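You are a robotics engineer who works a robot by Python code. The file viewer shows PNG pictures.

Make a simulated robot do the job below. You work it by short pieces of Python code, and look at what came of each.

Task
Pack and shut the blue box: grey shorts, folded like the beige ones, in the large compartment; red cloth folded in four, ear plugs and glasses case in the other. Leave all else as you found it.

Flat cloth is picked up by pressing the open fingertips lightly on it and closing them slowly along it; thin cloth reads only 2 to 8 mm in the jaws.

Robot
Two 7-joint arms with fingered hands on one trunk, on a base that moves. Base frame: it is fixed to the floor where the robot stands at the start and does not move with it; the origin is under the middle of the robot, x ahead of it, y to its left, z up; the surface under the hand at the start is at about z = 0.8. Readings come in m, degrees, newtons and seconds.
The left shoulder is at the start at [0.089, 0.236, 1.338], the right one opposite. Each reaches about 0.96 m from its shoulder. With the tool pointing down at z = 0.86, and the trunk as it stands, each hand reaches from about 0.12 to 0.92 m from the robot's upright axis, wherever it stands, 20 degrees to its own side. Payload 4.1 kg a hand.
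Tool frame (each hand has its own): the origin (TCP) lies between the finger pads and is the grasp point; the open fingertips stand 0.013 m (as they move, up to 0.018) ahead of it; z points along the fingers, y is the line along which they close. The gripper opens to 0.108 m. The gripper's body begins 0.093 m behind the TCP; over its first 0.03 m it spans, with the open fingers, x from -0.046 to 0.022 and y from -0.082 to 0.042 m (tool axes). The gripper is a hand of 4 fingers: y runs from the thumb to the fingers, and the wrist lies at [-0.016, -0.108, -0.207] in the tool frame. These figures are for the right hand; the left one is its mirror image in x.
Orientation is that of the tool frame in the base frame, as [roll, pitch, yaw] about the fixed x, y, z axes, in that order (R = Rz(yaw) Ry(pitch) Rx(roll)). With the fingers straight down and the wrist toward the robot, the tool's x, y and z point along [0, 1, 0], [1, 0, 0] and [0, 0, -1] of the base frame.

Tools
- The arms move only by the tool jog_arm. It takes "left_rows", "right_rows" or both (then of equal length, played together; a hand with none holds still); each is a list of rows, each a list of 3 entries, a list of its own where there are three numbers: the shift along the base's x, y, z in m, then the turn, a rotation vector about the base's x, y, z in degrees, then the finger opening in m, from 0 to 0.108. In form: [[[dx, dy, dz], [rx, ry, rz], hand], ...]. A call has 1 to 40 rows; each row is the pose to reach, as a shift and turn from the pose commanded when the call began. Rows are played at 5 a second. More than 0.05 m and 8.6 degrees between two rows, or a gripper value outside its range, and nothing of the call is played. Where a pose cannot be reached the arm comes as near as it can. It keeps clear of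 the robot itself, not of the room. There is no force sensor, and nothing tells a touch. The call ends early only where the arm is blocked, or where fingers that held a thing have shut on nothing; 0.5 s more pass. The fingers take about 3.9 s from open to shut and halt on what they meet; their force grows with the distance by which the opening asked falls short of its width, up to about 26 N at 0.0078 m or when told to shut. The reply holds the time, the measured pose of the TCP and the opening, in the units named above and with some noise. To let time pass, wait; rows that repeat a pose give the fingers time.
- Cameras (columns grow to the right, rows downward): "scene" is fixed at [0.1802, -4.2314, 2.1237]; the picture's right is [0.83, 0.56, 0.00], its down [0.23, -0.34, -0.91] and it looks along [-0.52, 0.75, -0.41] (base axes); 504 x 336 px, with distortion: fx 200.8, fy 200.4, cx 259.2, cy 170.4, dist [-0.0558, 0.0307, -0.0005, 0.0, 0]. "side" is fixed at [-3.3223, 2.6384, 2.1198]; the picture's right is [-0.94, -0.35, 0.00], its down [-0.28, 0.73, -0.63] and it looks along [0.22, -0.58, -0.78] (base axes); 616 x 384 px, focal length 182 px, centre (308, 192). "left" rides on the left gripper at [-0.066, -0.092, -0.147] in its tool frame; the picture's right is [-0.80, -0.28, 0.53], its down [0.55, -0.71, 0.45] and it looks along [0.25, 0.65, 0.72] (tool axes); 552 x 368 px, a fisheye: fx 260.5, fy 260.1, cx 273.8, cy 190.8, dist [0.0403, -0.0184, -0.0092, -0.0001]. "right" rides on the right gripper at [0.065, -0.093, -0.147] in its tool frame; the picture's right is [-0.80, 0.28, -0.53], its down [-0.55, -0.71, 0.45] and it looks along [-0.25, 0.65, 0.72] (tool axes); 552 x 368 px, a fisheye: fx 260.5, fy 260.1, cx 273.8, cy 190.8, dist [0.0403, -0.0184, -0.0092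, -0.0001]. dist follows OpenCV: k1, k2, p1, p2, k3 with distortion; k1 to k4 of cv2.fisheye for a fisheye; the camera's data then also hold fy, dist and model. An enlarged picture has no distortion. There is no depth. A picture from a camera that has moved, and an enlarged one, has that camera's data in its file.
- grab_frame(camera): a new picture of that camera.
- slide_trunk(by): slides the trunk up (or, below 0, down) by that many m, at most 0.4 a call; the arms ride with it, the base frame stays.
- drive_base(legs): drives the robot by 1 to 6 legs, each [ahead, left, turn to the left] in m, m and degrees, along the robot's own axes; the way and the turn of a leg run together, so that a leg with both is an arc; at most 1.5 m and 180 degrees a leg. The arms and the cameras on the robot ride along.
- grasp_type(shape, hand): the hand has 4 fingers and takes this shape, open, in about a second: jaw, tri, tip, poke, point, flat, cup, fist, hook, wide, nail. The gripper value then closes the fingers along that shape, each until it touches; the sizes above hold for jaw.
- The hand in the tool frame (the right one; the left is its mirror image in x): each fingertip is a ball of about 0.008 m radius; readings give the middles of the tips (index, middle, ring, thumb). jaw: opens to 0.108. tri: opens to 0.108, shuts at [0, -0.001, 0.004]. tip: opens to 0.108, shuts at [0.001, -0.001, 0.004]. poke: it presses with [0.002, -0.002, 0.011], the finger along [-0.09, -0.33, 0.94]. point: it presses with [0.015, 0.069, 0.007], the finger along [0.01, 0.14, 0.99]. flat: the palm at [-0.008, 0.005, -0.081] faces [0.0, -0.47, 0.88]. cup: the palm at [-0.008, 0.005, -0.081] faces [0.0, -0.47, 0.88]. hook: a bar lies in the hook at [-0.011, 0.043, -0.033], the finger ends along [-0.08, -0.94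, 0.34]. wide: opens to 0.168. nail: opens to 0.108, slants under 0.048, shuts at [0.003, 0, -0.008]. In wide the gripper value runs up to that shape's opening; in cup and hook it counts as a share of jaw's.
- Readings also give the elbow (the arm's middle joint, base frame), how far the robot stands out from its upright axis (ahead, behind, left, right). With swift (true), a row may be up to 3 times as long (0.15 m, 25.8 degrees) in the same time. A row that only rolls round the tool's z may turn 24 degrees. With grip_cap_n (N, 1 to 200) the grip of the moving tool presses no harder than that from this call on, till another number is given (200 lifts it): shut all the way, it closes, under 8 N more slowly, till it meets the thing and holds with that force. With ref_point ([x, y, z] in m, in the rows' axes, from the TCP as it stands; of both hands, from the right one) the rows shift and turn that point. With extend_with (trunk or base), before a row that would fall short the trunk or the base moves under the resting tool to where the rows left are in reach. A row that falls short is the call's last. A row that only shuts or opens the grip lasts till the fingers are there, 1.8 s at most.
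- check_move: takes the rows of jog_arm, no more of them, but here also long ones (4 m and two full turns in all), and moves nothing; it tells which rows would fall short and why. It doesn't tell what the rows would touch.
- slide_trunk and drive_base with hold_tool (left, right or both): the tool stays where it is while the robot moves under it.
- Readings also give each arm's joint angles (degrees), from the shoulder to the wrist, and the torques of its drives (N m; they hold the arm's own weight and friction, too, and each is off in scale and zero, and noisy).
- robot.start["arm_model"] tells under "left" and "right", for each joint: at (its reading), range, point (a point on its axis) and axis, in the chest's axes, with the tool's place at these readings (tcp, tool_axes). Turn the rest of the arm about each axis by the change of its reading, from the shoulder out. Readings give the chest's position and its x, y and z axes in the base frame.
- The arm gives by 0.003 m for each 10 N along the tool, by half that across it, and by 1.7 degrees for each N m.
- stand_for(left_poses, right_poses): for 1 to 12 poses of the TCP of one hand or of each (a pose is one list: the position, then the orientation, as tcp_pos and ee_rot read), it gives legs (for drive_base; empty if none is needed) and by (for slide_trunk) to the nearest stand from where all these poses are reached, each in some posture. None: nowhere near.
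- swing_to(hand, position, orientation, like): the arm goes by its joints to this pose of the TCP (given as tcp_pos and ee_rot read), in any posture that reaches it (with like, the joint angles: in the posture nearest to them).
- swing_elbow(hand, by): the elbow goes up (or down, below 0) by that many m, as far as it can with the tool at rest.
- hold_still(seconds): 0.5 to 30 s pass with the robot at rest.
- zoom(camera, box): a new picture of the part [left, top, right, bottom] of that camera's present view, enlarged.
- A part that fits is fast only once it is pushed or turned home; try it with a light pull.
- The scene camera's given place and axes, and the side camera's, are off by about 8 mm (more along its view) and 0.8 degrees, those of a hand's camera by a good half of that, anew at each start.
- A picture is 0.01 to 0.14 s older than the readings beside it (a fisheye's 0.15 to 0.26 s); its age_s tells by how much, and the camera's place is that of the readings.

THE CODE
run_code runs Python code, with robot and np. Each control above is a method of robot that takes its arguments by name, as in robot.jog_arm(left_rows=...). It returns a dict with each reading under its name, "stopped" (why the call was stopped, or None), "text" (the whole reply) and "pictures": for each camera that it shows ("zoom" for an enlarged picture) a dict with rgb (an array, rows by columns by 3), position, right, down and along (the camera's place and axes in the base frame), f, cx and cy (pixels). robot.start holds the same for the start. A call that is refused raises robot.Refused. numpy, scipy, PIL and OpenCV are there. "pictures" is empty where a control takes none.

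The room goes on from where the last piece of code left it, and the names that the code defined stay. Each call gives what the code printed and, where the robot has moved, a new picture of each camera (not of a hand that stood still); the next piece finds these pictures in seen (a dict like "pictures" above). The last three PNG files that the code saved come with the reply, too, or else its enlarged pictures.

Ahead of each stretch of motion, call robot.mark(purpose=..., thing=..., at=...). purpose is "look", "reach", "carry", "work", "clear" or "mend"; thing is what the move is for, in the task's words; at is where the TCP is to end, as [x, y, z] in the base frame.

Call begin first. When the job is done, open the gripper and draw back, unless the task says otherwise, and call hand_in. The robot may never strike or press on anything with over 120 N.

Request:
begin()

```text
The code runs in /workdir/runs/start0.
time_s: 0.0
left_tcp_pos: [0.6082, 0.2915, 1.2876]
left_ee_rot: [180.0, 0.0, 90.0]
left_gripper_width: 0.1076
left_shape: jaw
left_fingertips: [[-0.0087, 0.0613, 0.0037], [0.0102, 0.061, 0.004], [0.0284, 0.0619, 0.0005], [0.0071, -0.0614, 0.0017]]
left_joint angles: [63.3, 73.9, -36.1, 126.1, 70.2, -91.4, 62.0]
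left_joint torques: [17.23, 9.45, 9.33, -0.14, -1.36, 0.43, -0.02]
left_elbow: [0.303, 0.555, 1.354]
right_tcp_pos: [0.5861, -0.334, 1.2514]
right_ee_rot: [-179.9, 0.1, 90.0]
right_gripper_width: 0.1079
right_shape: jaw
right_fingertips: [[0.0088, 0.0611, 0.0041], [-0.0103, 0.0613, 0.0041], [-0.0281, 0.0625, 0.0003], [-0.0071, -0.0615, 0.0021]]
right_joint angles: [53.9, 82.2, -34.2, 130.0, 69.7, -82.8, 60.2]
right_joint torques: [17.55, 16.78, 8.87, -0.75, -1.69, 0.8, 0.13]
right_elbow: [0.246, -0.586, 1.355]
trunk travel left (down, up): [-0.833, 0.107]
robot x, y, heading: [-0.0, -0.0016, -0.2]
stands out: [0.69, 0.29, 0.63, 0.66]
chest position: [0.0047, -0.0003, 1.326]
chest axes: [[1.0, 0.0, -0.0037], [0.0, 1.0, 0.0002], [0.0037, -0.0002, 1.0]]
at 0 s; pictures: scene, right, left, side
```

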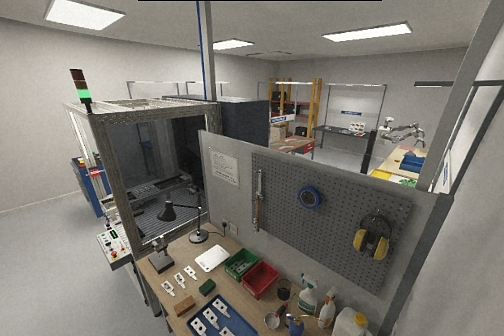

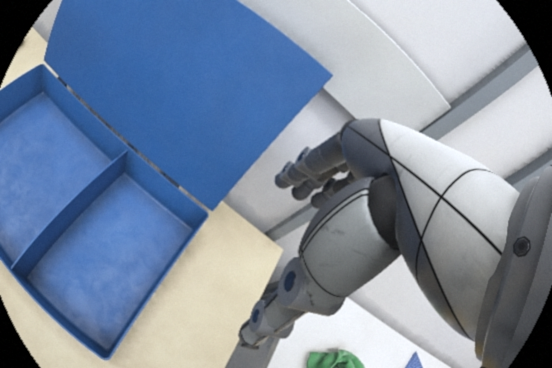

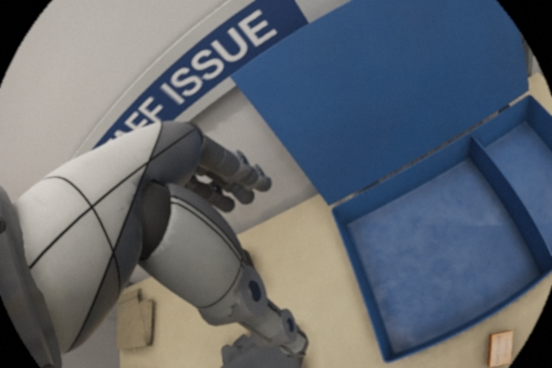

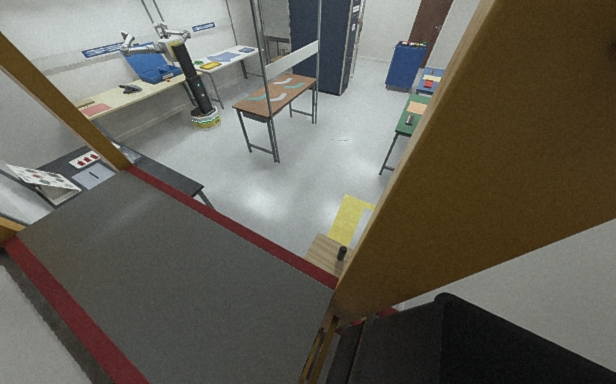

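```python
import numpy as np, cv2
from PIL import Image
print(robot.start.keys())
print(robot.start['arm_model'])
for k,p in robot.start['pictures'].items():
    print(k,{a:b for a,b in p.items() if a!='rgb'})
z=robot.zoom(camera='side',box=[60,20,260,145])
z2=robot.zoom(camera='scene',box=[360,110,450,200])
for zz in (z,z2):
    p=zz['pictures']['zoom']; print({a:b for a,b in p.items() if a!='rgb'}, p['rgb'].shape)
```

```text
dict_keys(['stopped', 'text', 'time_s', 'left_tcp_pos', 'left_ee_rot', 'left_gripper_width', 'left_shape', 'left_fingertips', 'left_joint angles', 'left_joint torques', 'left_elbow', 'right_tcp_pos', 'right_ee_rot', 'right_gripper_width', 'right_shape', 'right_fingertips', 'right_joint angles', 'right_joint torques', 'right_elbow', 'trunk travel left (down, up)', 'robot x, y, heading', 'stands out', 'chest position', 'chest axes', 'pictures', 'arm_model'])
{'left': {'at': [63.34, 73.9, -36.09, 126.09, 70.22, -91.38, 61.95], 'range': [[-66.0, 170.0], [-23.0, 147.0], [-147.0, 147.0], [2.0, 144.0], [-164.0, 164.0], [-115.0, 115.0], [-172.0, 172.0]], 'point': [[0.0652, 0.1659, 0.0005], [0.0845, 0.236, 0.012], [0.1409, 0.336, 0.0136], [0.2976, 0.5552, 0.0293], [0.3629, 0.4757, 0.069], [0.4891, 0.3082, 0.1723], [0.5225, 0.3082, 0.1286]], 'axis': [[0.0011, -0.9554, -0.2953], [0.4455, -0.2639, 0.8555], [-0.4905, -0.8713, -0.0134], [0.3428, -0.1788, -0.9222], [-0.3585, 0.8825, -0.3044], [-0.7011, -0.4698, -0.5365], [-0.6076, -0.0001, 0.7942]], 'slides': [False, False, False, False, False, False, False], 'tcp': [0.5988, 0.292, -0.0339], 'tool_axes': [[0.0003, 1.0, 0.0004], [1.0, -0.0003, 0.0073], [0.0073, 0.0004, -1.0]]}, 'right': {'at': [53.91, 82.24, -34.22, 130.04, 69.72, -82.75, 60.21], 'range': [[-66.0, 170.0], [-23.0, 147.0], [-147.0, 147.0], [2.0, 144.0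], [-164.0, 164.0], [-115.0, 115.0], [-172.0, 172.0]], 'point': [[0.0652, -0.1654, 0.0006], [0.0827, -0.2364, 0.0092], [0.1218, -0.3443, 0.0129], [0.2415, -0.5855, 0.0304], [0.3174, -0.5104, 0.0578], [0.4676, -0.3494, 0.1364], [0.5009, -0.3495, 0.0927]], 'axis': [[-0.0011, -0.9553, 0.2957], [-0.5862, -0.239, -0.7741], [0.3408, -0.9396, 0.032], [-0.278, -0.0682, 0.9581], [0.4684, 0.8612, 0.1972], [0.6903, -0.4961, 0.5267], [0.6062, -0.001, -0.7953]], 'slides': [False, False, False, False, False, False, False], 'tcp': [0.5769, -0.3335, -0.07], 'tool_axes': [[-0.0001, 1.0, -0.0013], [1.0, 0.0001, 0.0055], [0.0055, -0.0013, -1.0]]}}
scene {'position': array([ 0.1802, -4.2314,  2.1237]), 'right': array([0.8256, 0.5643, 0.    ]), 'down': array([ 0.2304, -0.3371, -0.9129]), 'along': array([-0.5151,  0.7536, -0.4083]), 'f': 200.8, 'cx': 259.2, 'cy': 170.4, 'fy': 200.4, 'dist': array([-0.0558,  0.0307, -0.0005,  0.    ,  0.    ]), 'model': 'radial', 'age_s': 0.107}
right {'position': array([ 0.494 , -0.2686,  1.3983]), 'right': array([ 0.2834, -0.7979,  0.5321]), 'down': array([-0.7074, -0.5485, -0.4458]), 'along': array([ 0.6475, -0.2501, -0.7199]), 'f': 260.5, 'cx': 273.8, 'cy': 190.8, 'fy': 260.1, 'dist': array([ 0.0403, -0.0184, -0.0092, -0.0001]), 'model': 'fisheye', 'age_s': 0.202}
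left {'position': array([0.5165, 0.227 , 1.4354]), 'right': array([-0.2845, -0.7967, -0.5332]), 'down': array([-0.7051,  0.5507, -0.4468]), 'along': array([ 0.6496,  0.2488, -0.7185]), 'f': 260.5, 'cx': 273.8, 'cy': 190.8, 'fy': 260.1, 'dist': array([ 0.0403, -0.0184, -0.0092, -0.0001]), 'model': 'fisheye', 'age_s': 0.225}
side {'position': array([-3.3223,  2.6384,  2.1198]), 'right': array([-0.9353, -0.3538,  0.    ]), 'down': array([-0.2761,  0.7299, -0.6252]), 'along': array([ 0.2212, -0.5848, -0.7804]), 'f': 182.0, 'cx': 308.0, 'cy': 192.0, 'age_s': 0.067}
{'position': array([-3.3223,  2.6384,  2.1198]), 'right': array([-0.9353, -0.3538,  0.    ]), 'down': array([-0.2761,  0.7299, -0.6252]), 'along': array([ 0.2212, -0.5848, -0.7804]), 'f': 559.0, 'cx': 762.7, 'cy': 528.4, 'age_s': 0.067} (384, 616, 3)
{'position': array([ 0.1802, -4.2314,  2.1237]), 'right': array([0.8256, 0.5643, 0.    ]), 'down': array([ 0.2304, -0.3371, -0.9129]), 'along': array([-0.5151,  0.7536, -0.4083]), 'f': 720.0, 'cx': -282.2, 'cy': 222.1, 'age_s': 0.107} (332, 504, 3)
at 0 s; pictures: 002_zoom.png, 003_zoom.png
```

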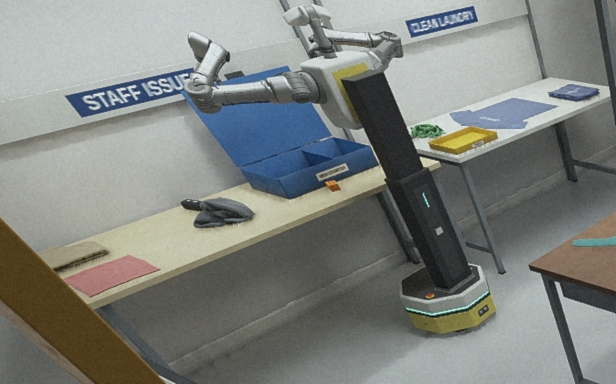

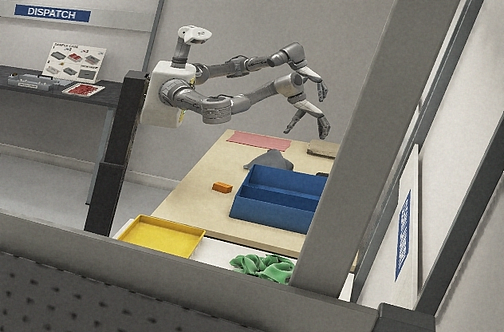

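```python
def Z(cam,box,name=None):
    z=robot.zoom(camera=cam,box=box)
    p=z['pictures']['zoom']
    return p
a=Z('side',[108,76,150,102])
b=Z('side',[66,88,120,122])
c=Z('scene',[392,140,424,162])
```

```text
at 0 s; pictures: 004_zoom.png, 005_zoom.png, 006_zoom.png
```

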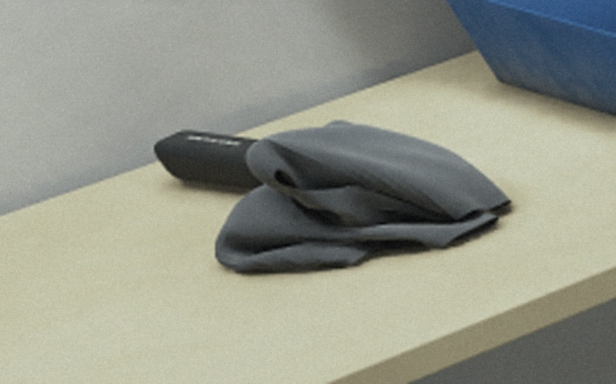

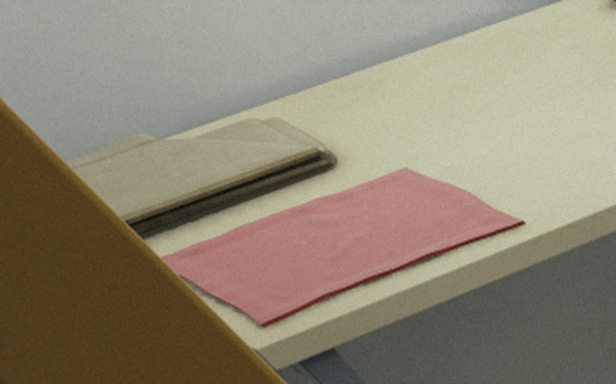

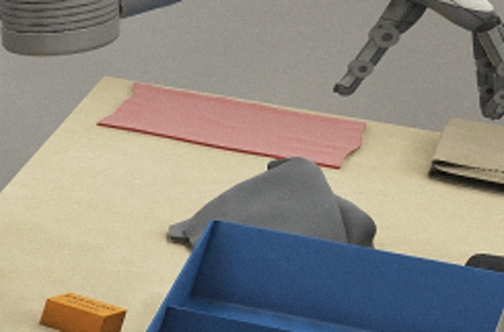

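```python
d=Z('left',[90,250,330,368])
e=Z('left',[320,100,552,368])
f=Z('side',[135,60,190,95])
```

```text
at 0 s; pictures: 007_zoom.png, 008_zoom.png, 009_zoom.png
```

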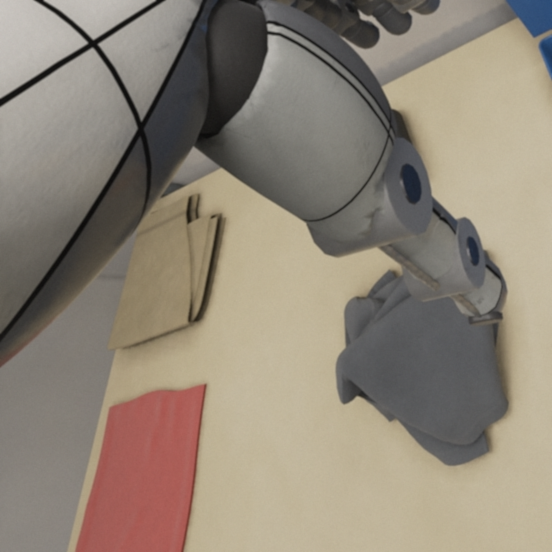

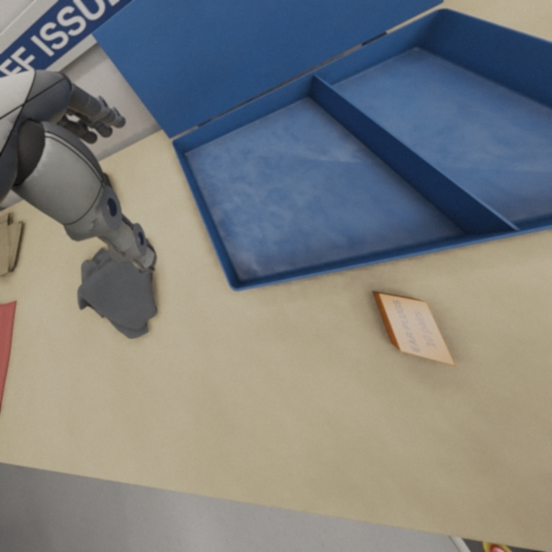

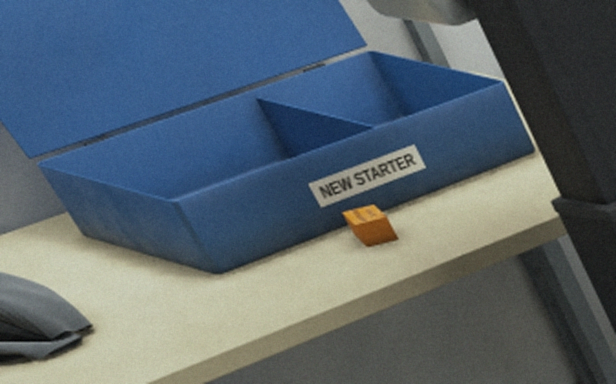

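```python
from scipy.spatial.transform import Rotation as Rot
from PIL import ImageDraw
def Rc(p): return np.array([p['right'],p['down'],p['along']],float)
def proj(p,X):
    X=np.asarray(X,float); sh=X.shape[:-1]
    Y=(X.reshape(-1,3)-p['position'])@Rc(p).T
    fx=p['f']; fy=p.get('fy',fx); m=p.get('model')
    if m=='fisheye':
        r=np.hypot(Y[:,0],Y[:,1]); th=np.arctan2(r,Y[:,2]); k=p['dist']
        td=th*(1+k[0]*th**2+k[1]*th**4+k[2]*th**6+k[3]*th**8)
        s=td/np.maximum(r,1e-9); u=fx*Y[:,0]*s+p['cx']; v=fy*Y[:,1]*s+p['cy']
        bad=th>1.35
    else:
        zz=np.maximum(Y[:,2],1e-6); x=Y[:,0]/zz; y=Y[:,1]/zz
        if m=='radial':
            k=p['dist']; r2=x*x+y*y; g=1+k[0]*r2+k[1]*r2*r2+k[4]*r2**3
            x,y=x*g+2*k[2]*x*y+k[3]*(r2+2*x*x), y*g+k[2]*(r2+2*y*y)+2*k[3]*x*y
        u=fx*x+p['cx']; v=fy*y+p['cy']; bad=Y[:,2]<=0.001
    u=np.where(bad,-1e4,u); v=np.where(bad,-1e4,v)
    return np.stack([u,v],-1).reshape(*sh,2)
def ray(p,u,v):
    fx=p['f']; fy=p.get('fy',fx); m=p.get('model')
    x=(u-p['cx'])/fx; y=(v-p['cy'])/fy
    if m=='fisheye':
        td=np.hypot(x,y); th=td; k=p['dist']
        for i in range(30): th=td/(1+k[0]*th**2+k[1]*th**4+k[2]*th**6+k[3]*th**8)
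        d=np.array([x/td*np.sin(th),y/td*np.sin(th),np.cos(th)])
    elif m=='radial':
        K=np.array([[fx,0,p['cx']],[0,fy,p['cy']],[0,0,1]])
        q=cv2.undistortPoints(np.array([[[u,v]]],float),K,np.array(p['dist'])).ravel(); d=np.array([q[0],q[1],1])
    else: d=np.array([x,y,1.])
    d=Rc(p).T@d; return d/np.linalg.norm(d)
def hit(p,u,v,z=0.8):
    d=ray(p,u,v); o=np.array(p['position']); return o+d*(z-o[2])/d[2]
def tri(*obs):
    A=np.zeros((3,3)); b=np.zeros(3)
    for p,u,v in obs:
        d=ray(p,u,v); M=np.eye(3)-np.outer(d,d); A+=M; b+=M@p['position']
    X=np.linalg.solve(A,b)
    res=[np.linalg.norm(np.cross(X-p['position'],ray(p,u,v))) for p,u,v in obs]
    return X.round(4),np.round(res,4)
def ortho(p,z,xr,yr,s=1000,grid=0.05,name=None,pts=None):
    H=int((xr[1]-xr[0])*s); W=int((yr[1]-yr[0])*s)
    xs=xr[1]-np.arange(H)/s; ys=yr[1]-np.arange(W)/s
    X=np.stack([np.repeat(xs[:,None],W,1),np.repeat(ys[None],H,0),np.full((H,W),z)],-1)
    uv=proj(p,X).astype(np.float32)
    im=cv2.remap(p['rgb'],uv[...,0],uv[...,1],cv2.INTER_CUBIC)
    if grid:
        ov=im.copy()
        for x in np.arange(np.ceil(xr[0]/grid)*grid,xr[1],grid):
            r=int(round((xr[1]-x)*s)); cv2.line(ov,(0,r),(W,r),(0,0,0),1)
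        for y in np.arange(np.ceil(yr[0]/grid)*grid,yr[1],grid):
            c=int(round((yr[1]-y)*s)); cv2.line(ov,(c,0),(c,H),(0,0,0),1)
        im=cv2.addWeighted(im,0.8,ov,0.2,0)
        for x in np.arange(np.ceil(xr[0]/grid)*grid,xr[1],grid):
            r=int(round((xr[1]-x)*s)); cv2.putText(im,'%.2f'%x,(2,r-2),0,0.38,(255,0,255),1)
        for y in np.arange(np.ceil(yr[0]/grid)*grid,yr[1],grid):
            c=int(round((yr[1]-y)*s)); cv2.putText(im,'%.2f'%y,(c-14,11),0,0.38,(255,0,255),1)
    if pts is not None:
        for q in pts: cv2.circle(im,(int((yr[1]-q[1])*s),int((xr[1]-q[0])*s)),4,(0,255,0),1)
    if name: Image.fromarray(im).save(name)
    return im
S0=robot.start['pictures']
ortho(d,0.8,(0.2,1.1),(0.4,1.7),s=800,grid=0.1,name='o1.png')
ortho(e,0.8,(0.2,1.1),(-0.5,0.9),s=800,grid=0.1,name='o2.png')
ortho(S0['right'],0.8,(0.2,1.1),(-0.7,0.5),s=800,grid=0.1,name='o3.png')
print({k:v for k,v in d.items() if k!='rgb'})
```

```text
{'position': array([0.5165, 0.227 , 1.4354]), 'right': array([-0.2845, -0.7967, -0.5332]), 'down': array([-0.7051,  0.5507, -0.4468]), 'along': array([ 0.6496,  0.2488, -0.7185]), 'f': 424.4, 'cx': 442.8, 'cy': 12.2, 'age_s': 0.225}
at 0 s; pictures: o1.png, o2.png, o3.png
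```

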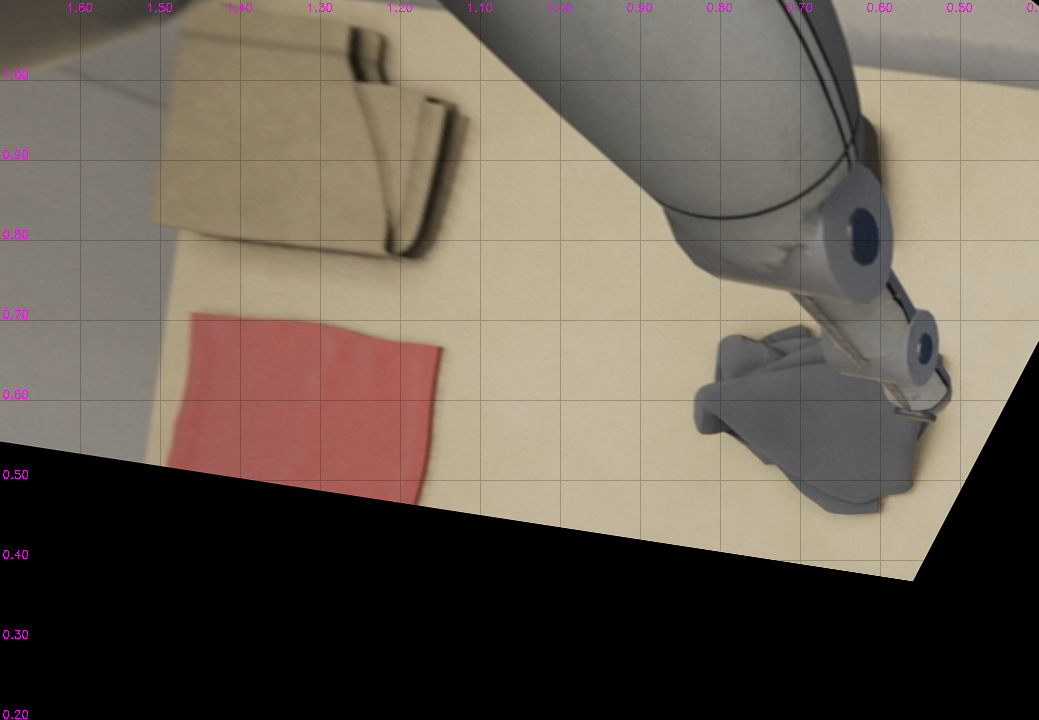

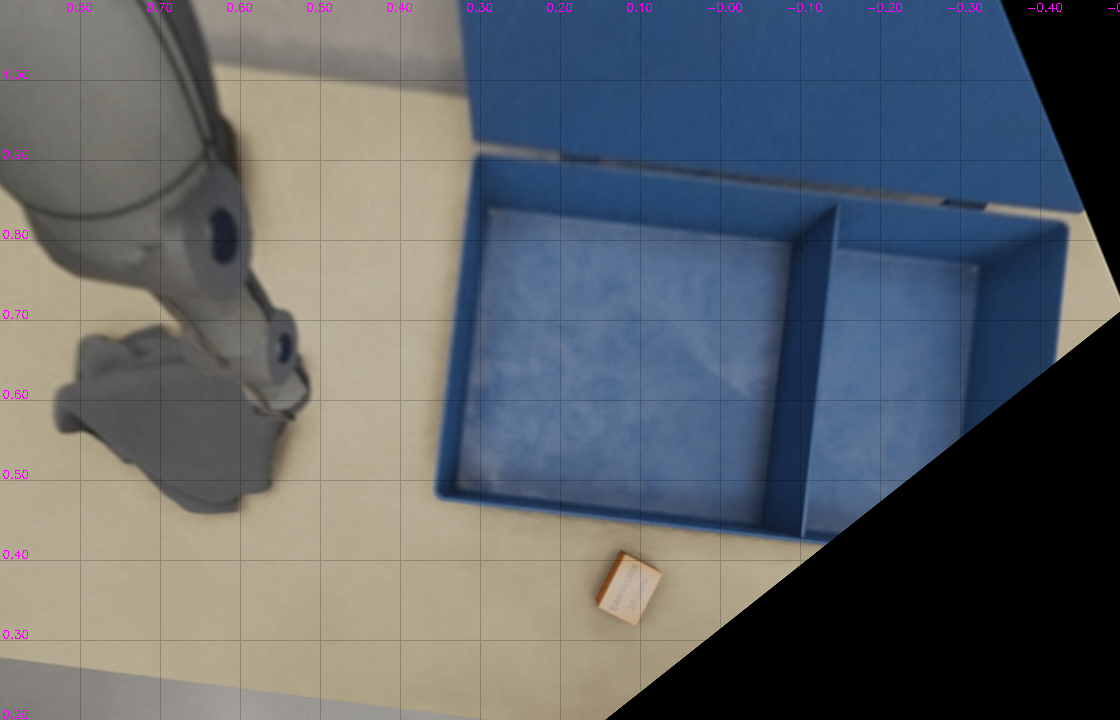

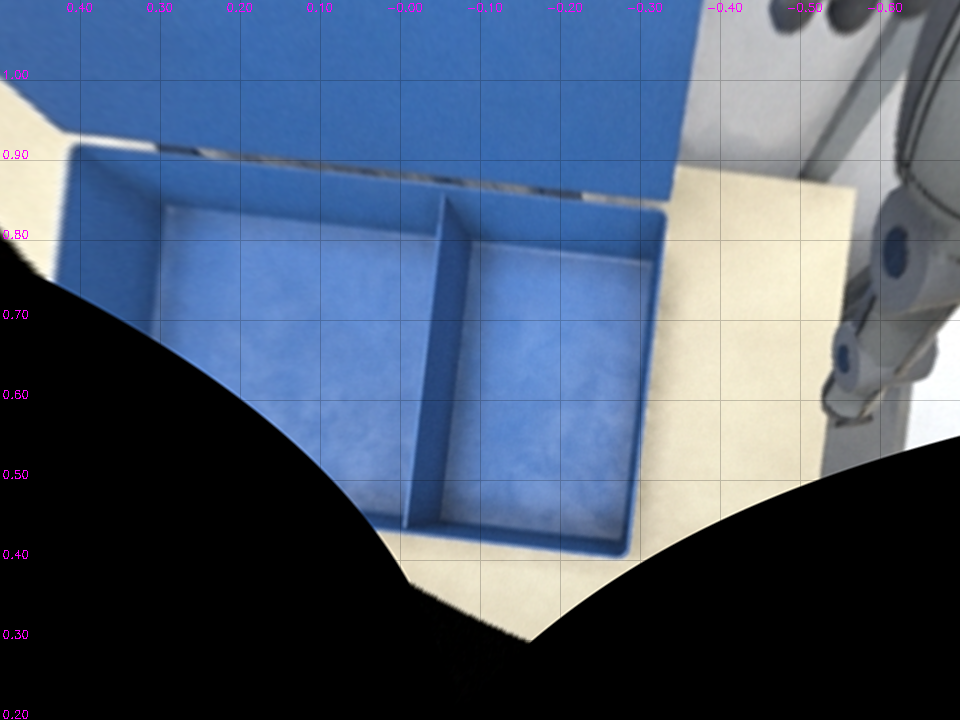

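```python
for cam,X in (('left',[0.92,1.33,0.82]),('scene',[0.92,1.33,0.82]),('side',[0.92,1.3,0.82])):
    print(cam,proj(S0[cam],X))
g1=Z('left',[110,285,165,355])
u,v=proj(S0['scene'],[0.92,1.33,0.82])
g2=Z('scene',[int(u-12),int(v-8),int(u+12),int(v+8)])
u,v=proj(S0['side'],[0.92,1.3,0.82])
g3=Z('side',[int(u-15),int(v-9),int(u+15),int(v+9)])
```

```text
left [128.1500755  321.46354233]
scene [428.31111682 147.17811842]
side [ 75.51157004 103.14014007]
at 0 s; pictures: 010_zoom.png, 011_zoom.png, 012_zoom.png
```

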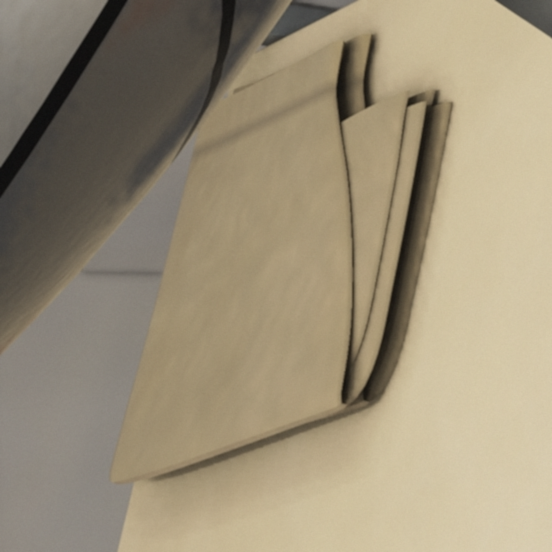

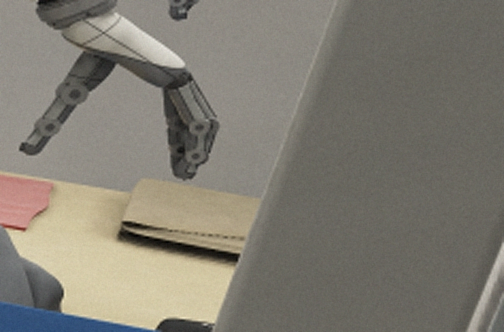

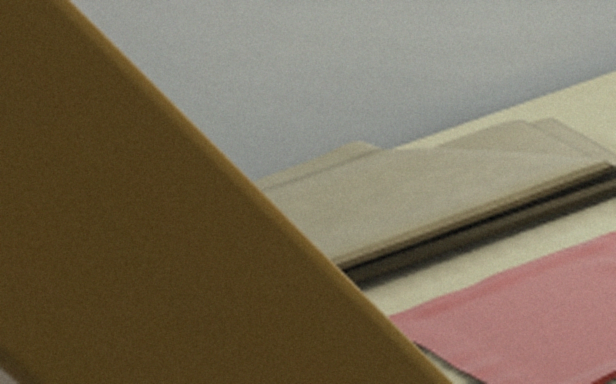

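```python
import time
ortho(g1,0.83,(0.7,1.15),(1.0,1.55),s=1400,grid=0.05,name='o1.png')
h1=Z('left',[215,315,290,368])
Image.fromarray(h1['rgb']).save('o2.png')
ortho(a,0.83,(0.35,1.05),(0.35,1.0),s=1000,grid=0.05,name='o3.png')
```

```text
at 0 s; pictures: o1.png, o2.png, o3.png
```

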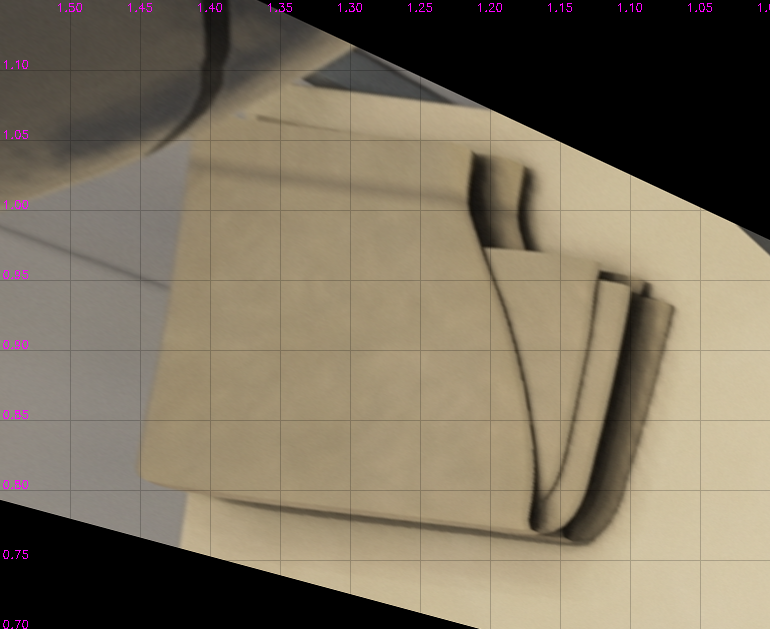

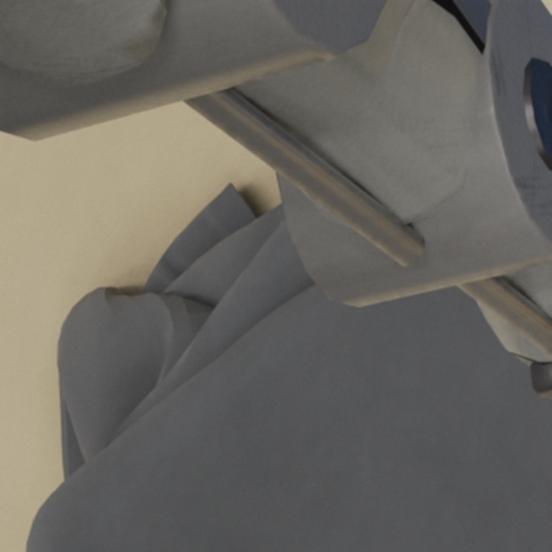

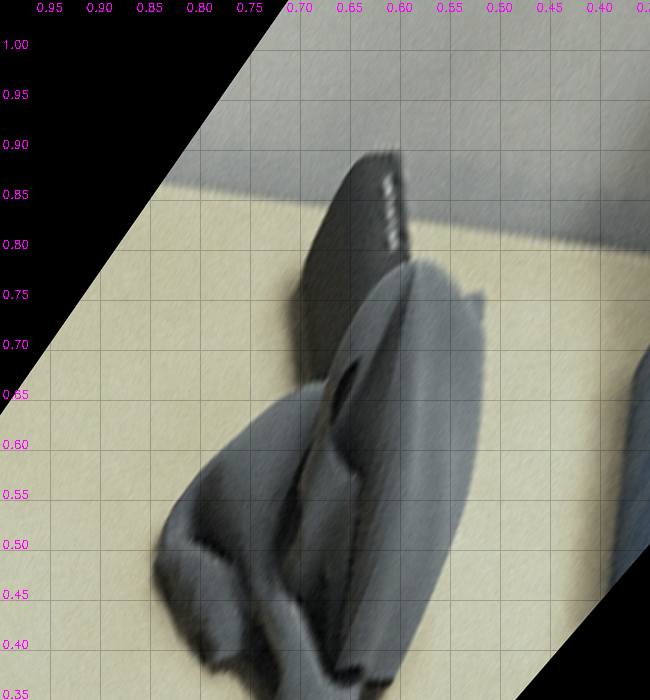

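```python
print(hit(S0['side'],233,107,0.75),hit(S0['side'],270,116,0.75),hit(S0['side'],316,78,0.75),hit(S0['side'],288,73,0.75))
robot.mark(purpose='reach',thing='grey shorts',at=[0.64,1.0,1.29])
r=robot.drive_base(legs=[[-0.049,0.786,-7.1]])
print(r['text'])
```

```text
[-1.25930638  0.4511146   0.75      ] [-1.91966281  0.48681448  0.75      ] [-2.07849605 -1.08756054  0.75      ] [-1.46265179 -1.13305024  0.75      ]
time_s: 4.7
left_tcp_pos: [0.6337, 0.9988, 1.2876]
left_ee_rot: [-179.9, 0.0, 83.3]
left_gripper_width: 0.1076
left_shape: jaw
left_fingertips: [[-0.0087, 0.0613, 0.0037], [0.0102, 0.061, 0.004], [0.0284, 0.0619, 0.0005], [0.0071, -0.0614, 0.0017]]
left_joint angles: [63.4, 73.9, -36.1, 126.0, 70.3, -91.4, 61.9]
left_joint torques: [17.1, 9.56, 9.76, 0.14, -1.25, 0.63, -0.05]
left_elbow: [0.361, 1.295, 1.355]
right_tcp_pos: [0.5386, 0.3803, 1.2517]
right_ee_rot: [-179.8, 0.1, 83.3]
right_gripper_width: 0.1079
right_shape: jaw
right_fingertips: [[0.0088, 0.0611, 0.0041], [-0.0103, 0.0613, 0.0041], [-0.0281, 0.0625, 0.0003], [-0.0071, -0.0615, 0.0021]]
right_joint angles: [54.0, 82.2, -34.2, 130.0, 69.8, -82.8, 60.2]
right_joint torques: [17.41, 17.65, 9.24, -0.49, -1.79, 0.53, -0.02]
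right_elbow: [0.172, 0.169, 1.355]
trunk travel left (down, up): [-0.833, 0.107]
robot x, y, heading: [-0.0028, 0.7793, -6.8]
stands out: [0.69, 0.29, 0.63, 0.66]
chest position: [0.0003, 0.7797, 1.326]
chest axes: [[0.9931, -0.117, -0.0036], [0.117, 0.9931, -0.0004], [0.0036, 0.0, 1.0]]
at 5 s; pictures: scene, right, left, side
```

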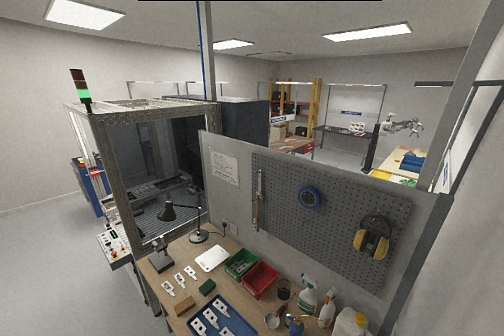

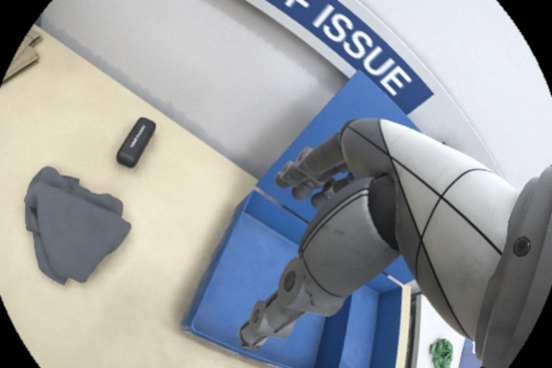

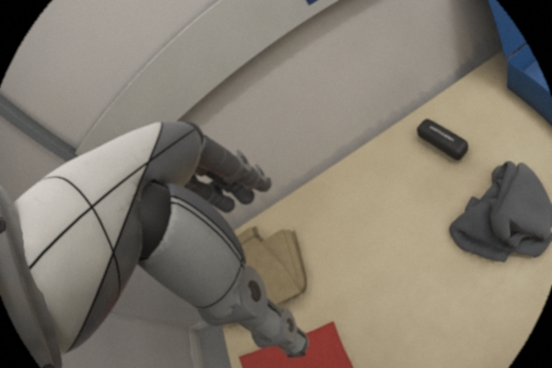

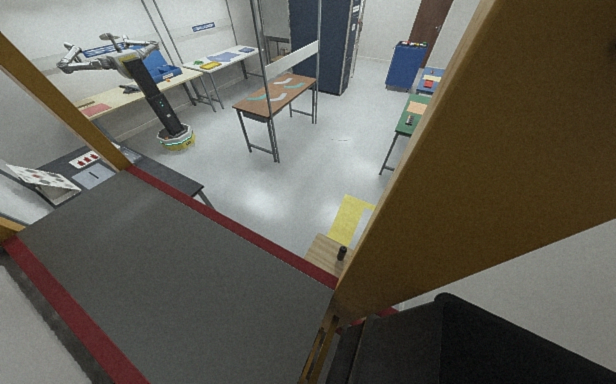

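```python
S1=dict(seen)
hl=Z('left',[440,150,552,270])
hr=Z('right',[15,160,140,290])
bl=Z('left',[225,215,320,320])
```

```text
at 5 s; pictures: 016_zoom.png, 017_zoom.png, 018_zoom.png
```

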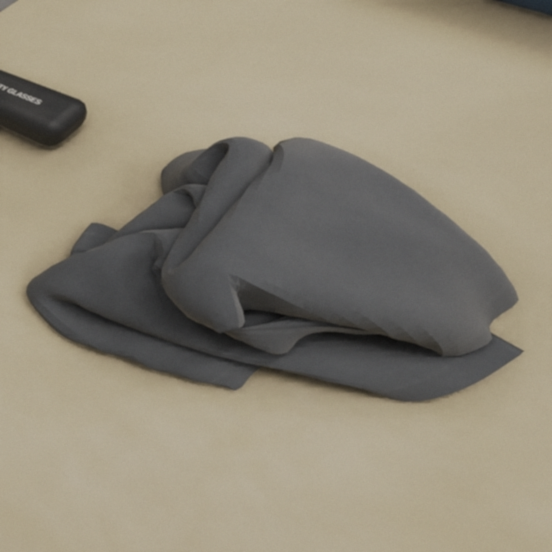

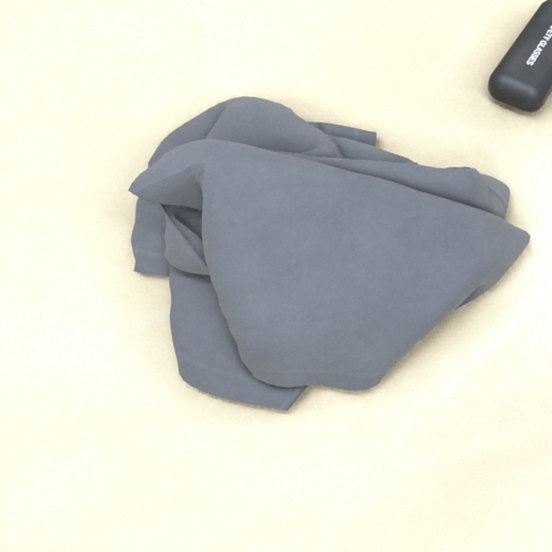

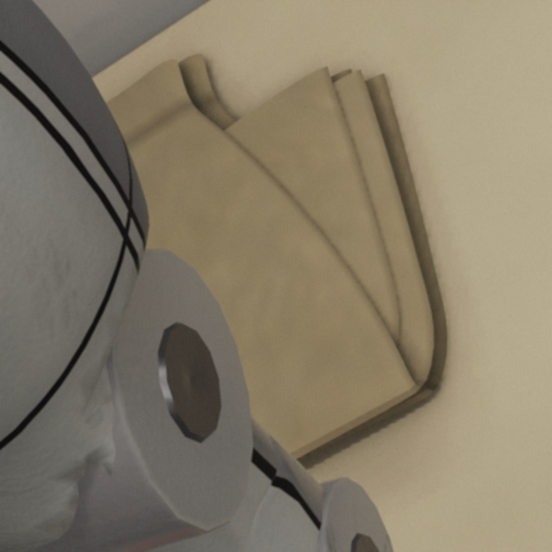

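```python
def enh(im,name=None,lo=1,hi=99,gray=False,scale=1.6,rng=None):
    x=im.astype(np.float32)
    if gray: x=np.repeat(x.mean(2,keepdims=True),3,2)
    l,h=np.percentile(x,[lo,hi]) if rng is None else rng
    x=np.clip((x-l)/(h-l),0,1)*255
    x=cv2.resize(x.astype(np.uint8),None,fx=scale,fy=scale,interpolation=cv2.INTER_CUBIC)
    if name: Image.fromarray(x).save(name)
    return x
b1=Z('left',[270,222,305,257])
b2=Z('left',[280,265,315,305])
b3=Z('right',[0,25,50,90])
enh(b1['rgb'],'o1.png');enh(b2['rgb'],'o2.png');enh(b3['rgb'],'o3.png');
```

```text
at 5 s; pictures: o1.png, o2.png, o3.png
```

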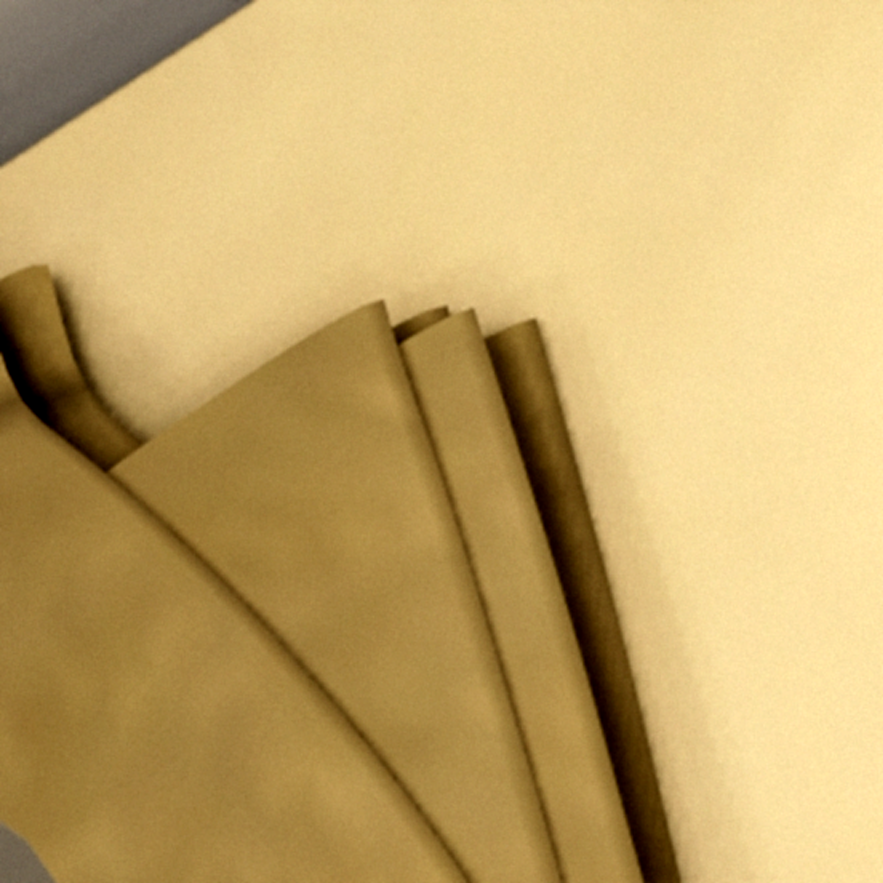

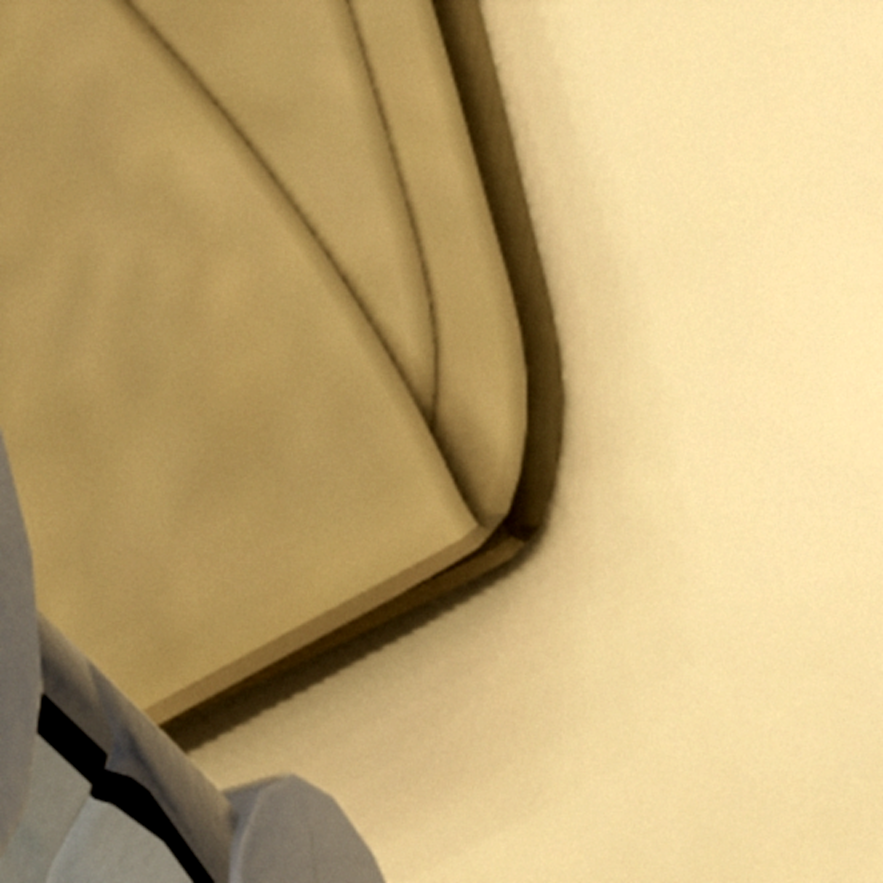

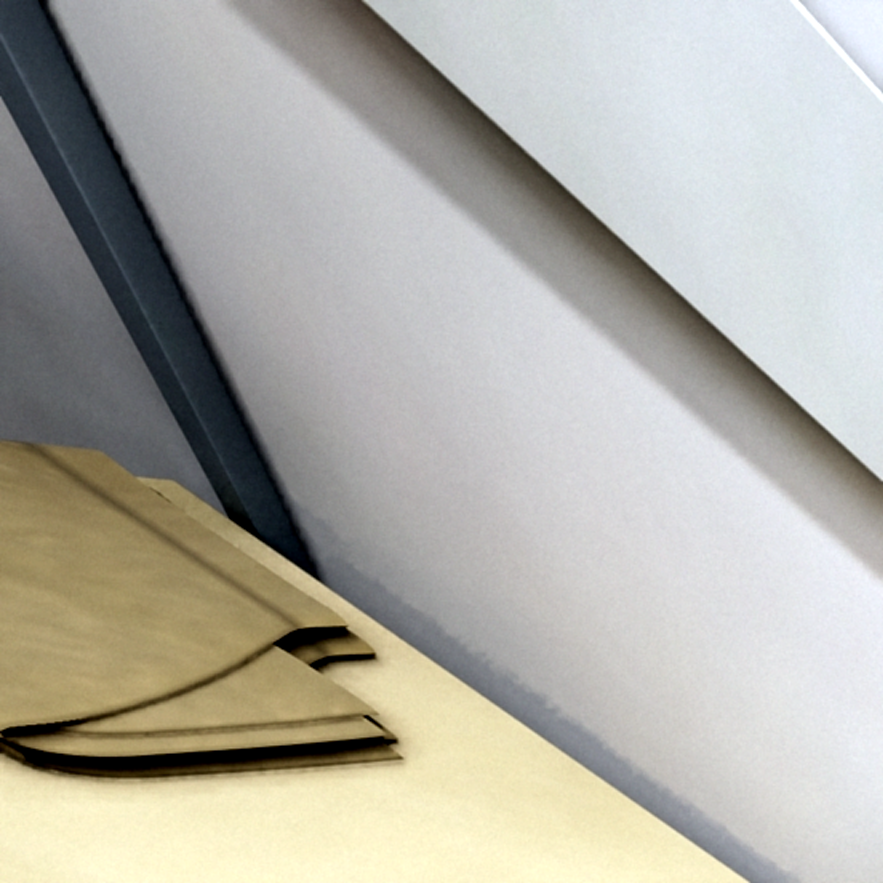

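```python
A_=np.radians(-7.0)
RT=np.array([[np.cos(A_),-np.sin(A_),0],[np.sin(A_),np.cos(A_),0],[0,0,1]])  # table->base
def B(t): return np.asarray(t,float)@RT.T
def T(b): return np.asarray(b,float)@RT
def toT(p):
    q=dict(p)
    for k in ('position','right','down','along'): q[k]=T(p[k])
    return q
s=1.6
print('hemA',tri((toT(b1),383/s,300/s),(toT(b3),377/s,714/s),(toT(g1),408,93)))
print('hemB',tri((toT(b1),472/s,309/s),(toT(b3),397/s,740/s),(toT(g1),425,100)))
print('hemA2',tri((toT(b1),447/s,306/s),(toT(g1),437,91)))
print('hemB2',tri((toT(b1),537/s,319/s),(toT(b3),402/s,758/s),(toT(g1),452,103)))
print('waist1',tri((toT(bl),177,61),(toT(b3),346/s,626/s),(toT(g1),345,42)))
print('waist2',tri((toT(b1),47/s,264/s),(toT(b3),375/s,654/s),(toT(g1),372,35)))
print('fold1',tri((toT(b2),478/s,528/s),(toT(g1),345,401)))
print('fold2',tri((toT(b2),528/s,540/s),(toT(g1),378,401)))
ortho(toT(bl),0.83,(0.55,0.98),(1.1,1.6),s=1600,name='o1.png')
ortho(toT(g1),0.83,(0.55,0.98),(1.1,1.6),s=1600,name='o2.png')
b4=Z('right',[0,35,40,85]); enh(b4['rgb'],'o3.png');
```

```text
hemA (array([0.8219, 1.2329, 0.8229]), array([0.0021, 0.0075, 0.0057]))
hemB (array([0.813 , 1.215 , 0.8167]), array([0.0035, 0.0109, 0.0081]))
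hemA2 (array([0.8193, 1.2256, 0.8094]), array([0.0005, 0.0005]))
hemB2 (array([0.8089, 1.2069, 0.8027]), array([0.002 , 0.0069, 0.0052]))
waist1 (array([0.8916, 1.334 , 0.821 ]), array([0.002 , 0.0074, 0.0056]))
waist2 (array([0.8961, 1.3215, 0.806 ]), array([0.0022, 0.0078, 0.0059]))
fold1 (array([0.6231, 1.2481, 0.8326]), array([0.0003, 0.0003]))
fold2 (array([0.623 , 1.2482, 0.809 ]), array([0.0012, 0.0012]))
at 5 s; pictures: o1.png, o2.png, o3.png
```

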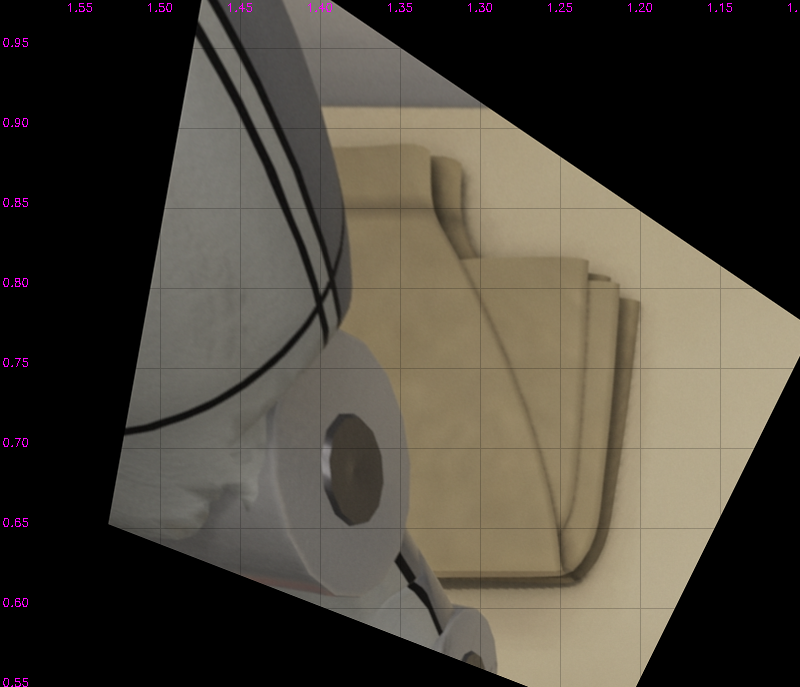

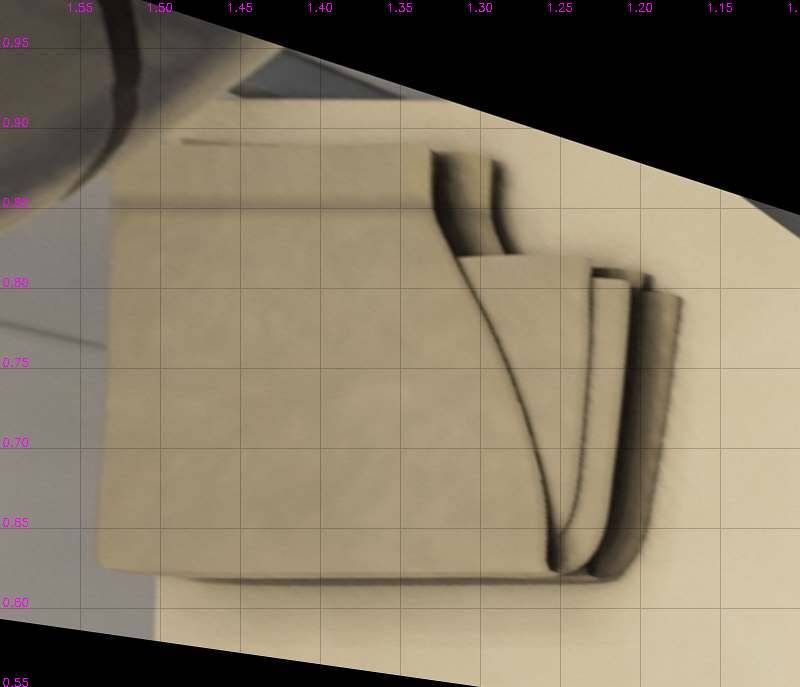

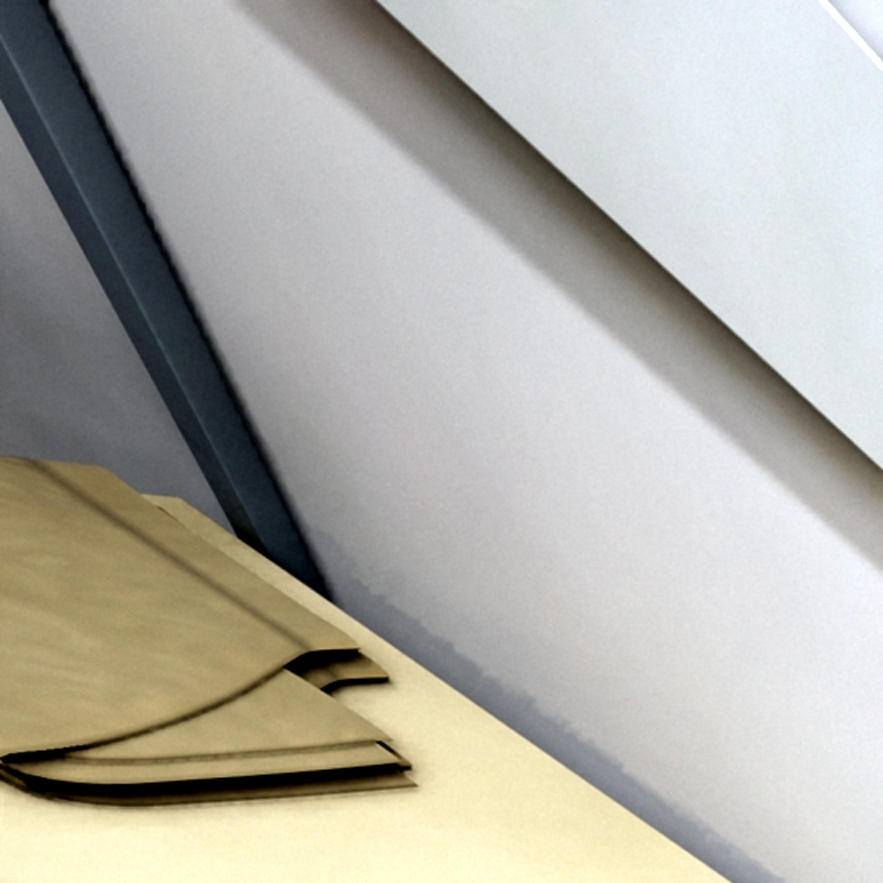

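```python
enh(hl['rgb'],'o1.png',gray=True,rng=(35,125),scale=2)
enh(hr['rgb'],'o2.png',gray=True,rng=(70,165),scale=2)
u,v=proj(S0['side'],[0.58,0.68,0.83])
hs=Z('side',[int(u-15),int(v-9),int(u+15),int(v+9)])
enh(hs['rgb'],'o3.png',gray=True,rng=(10,150),scale=1.8);
```

```text
at 5 s; pictures: o1.png, o2.png, o3.png
```

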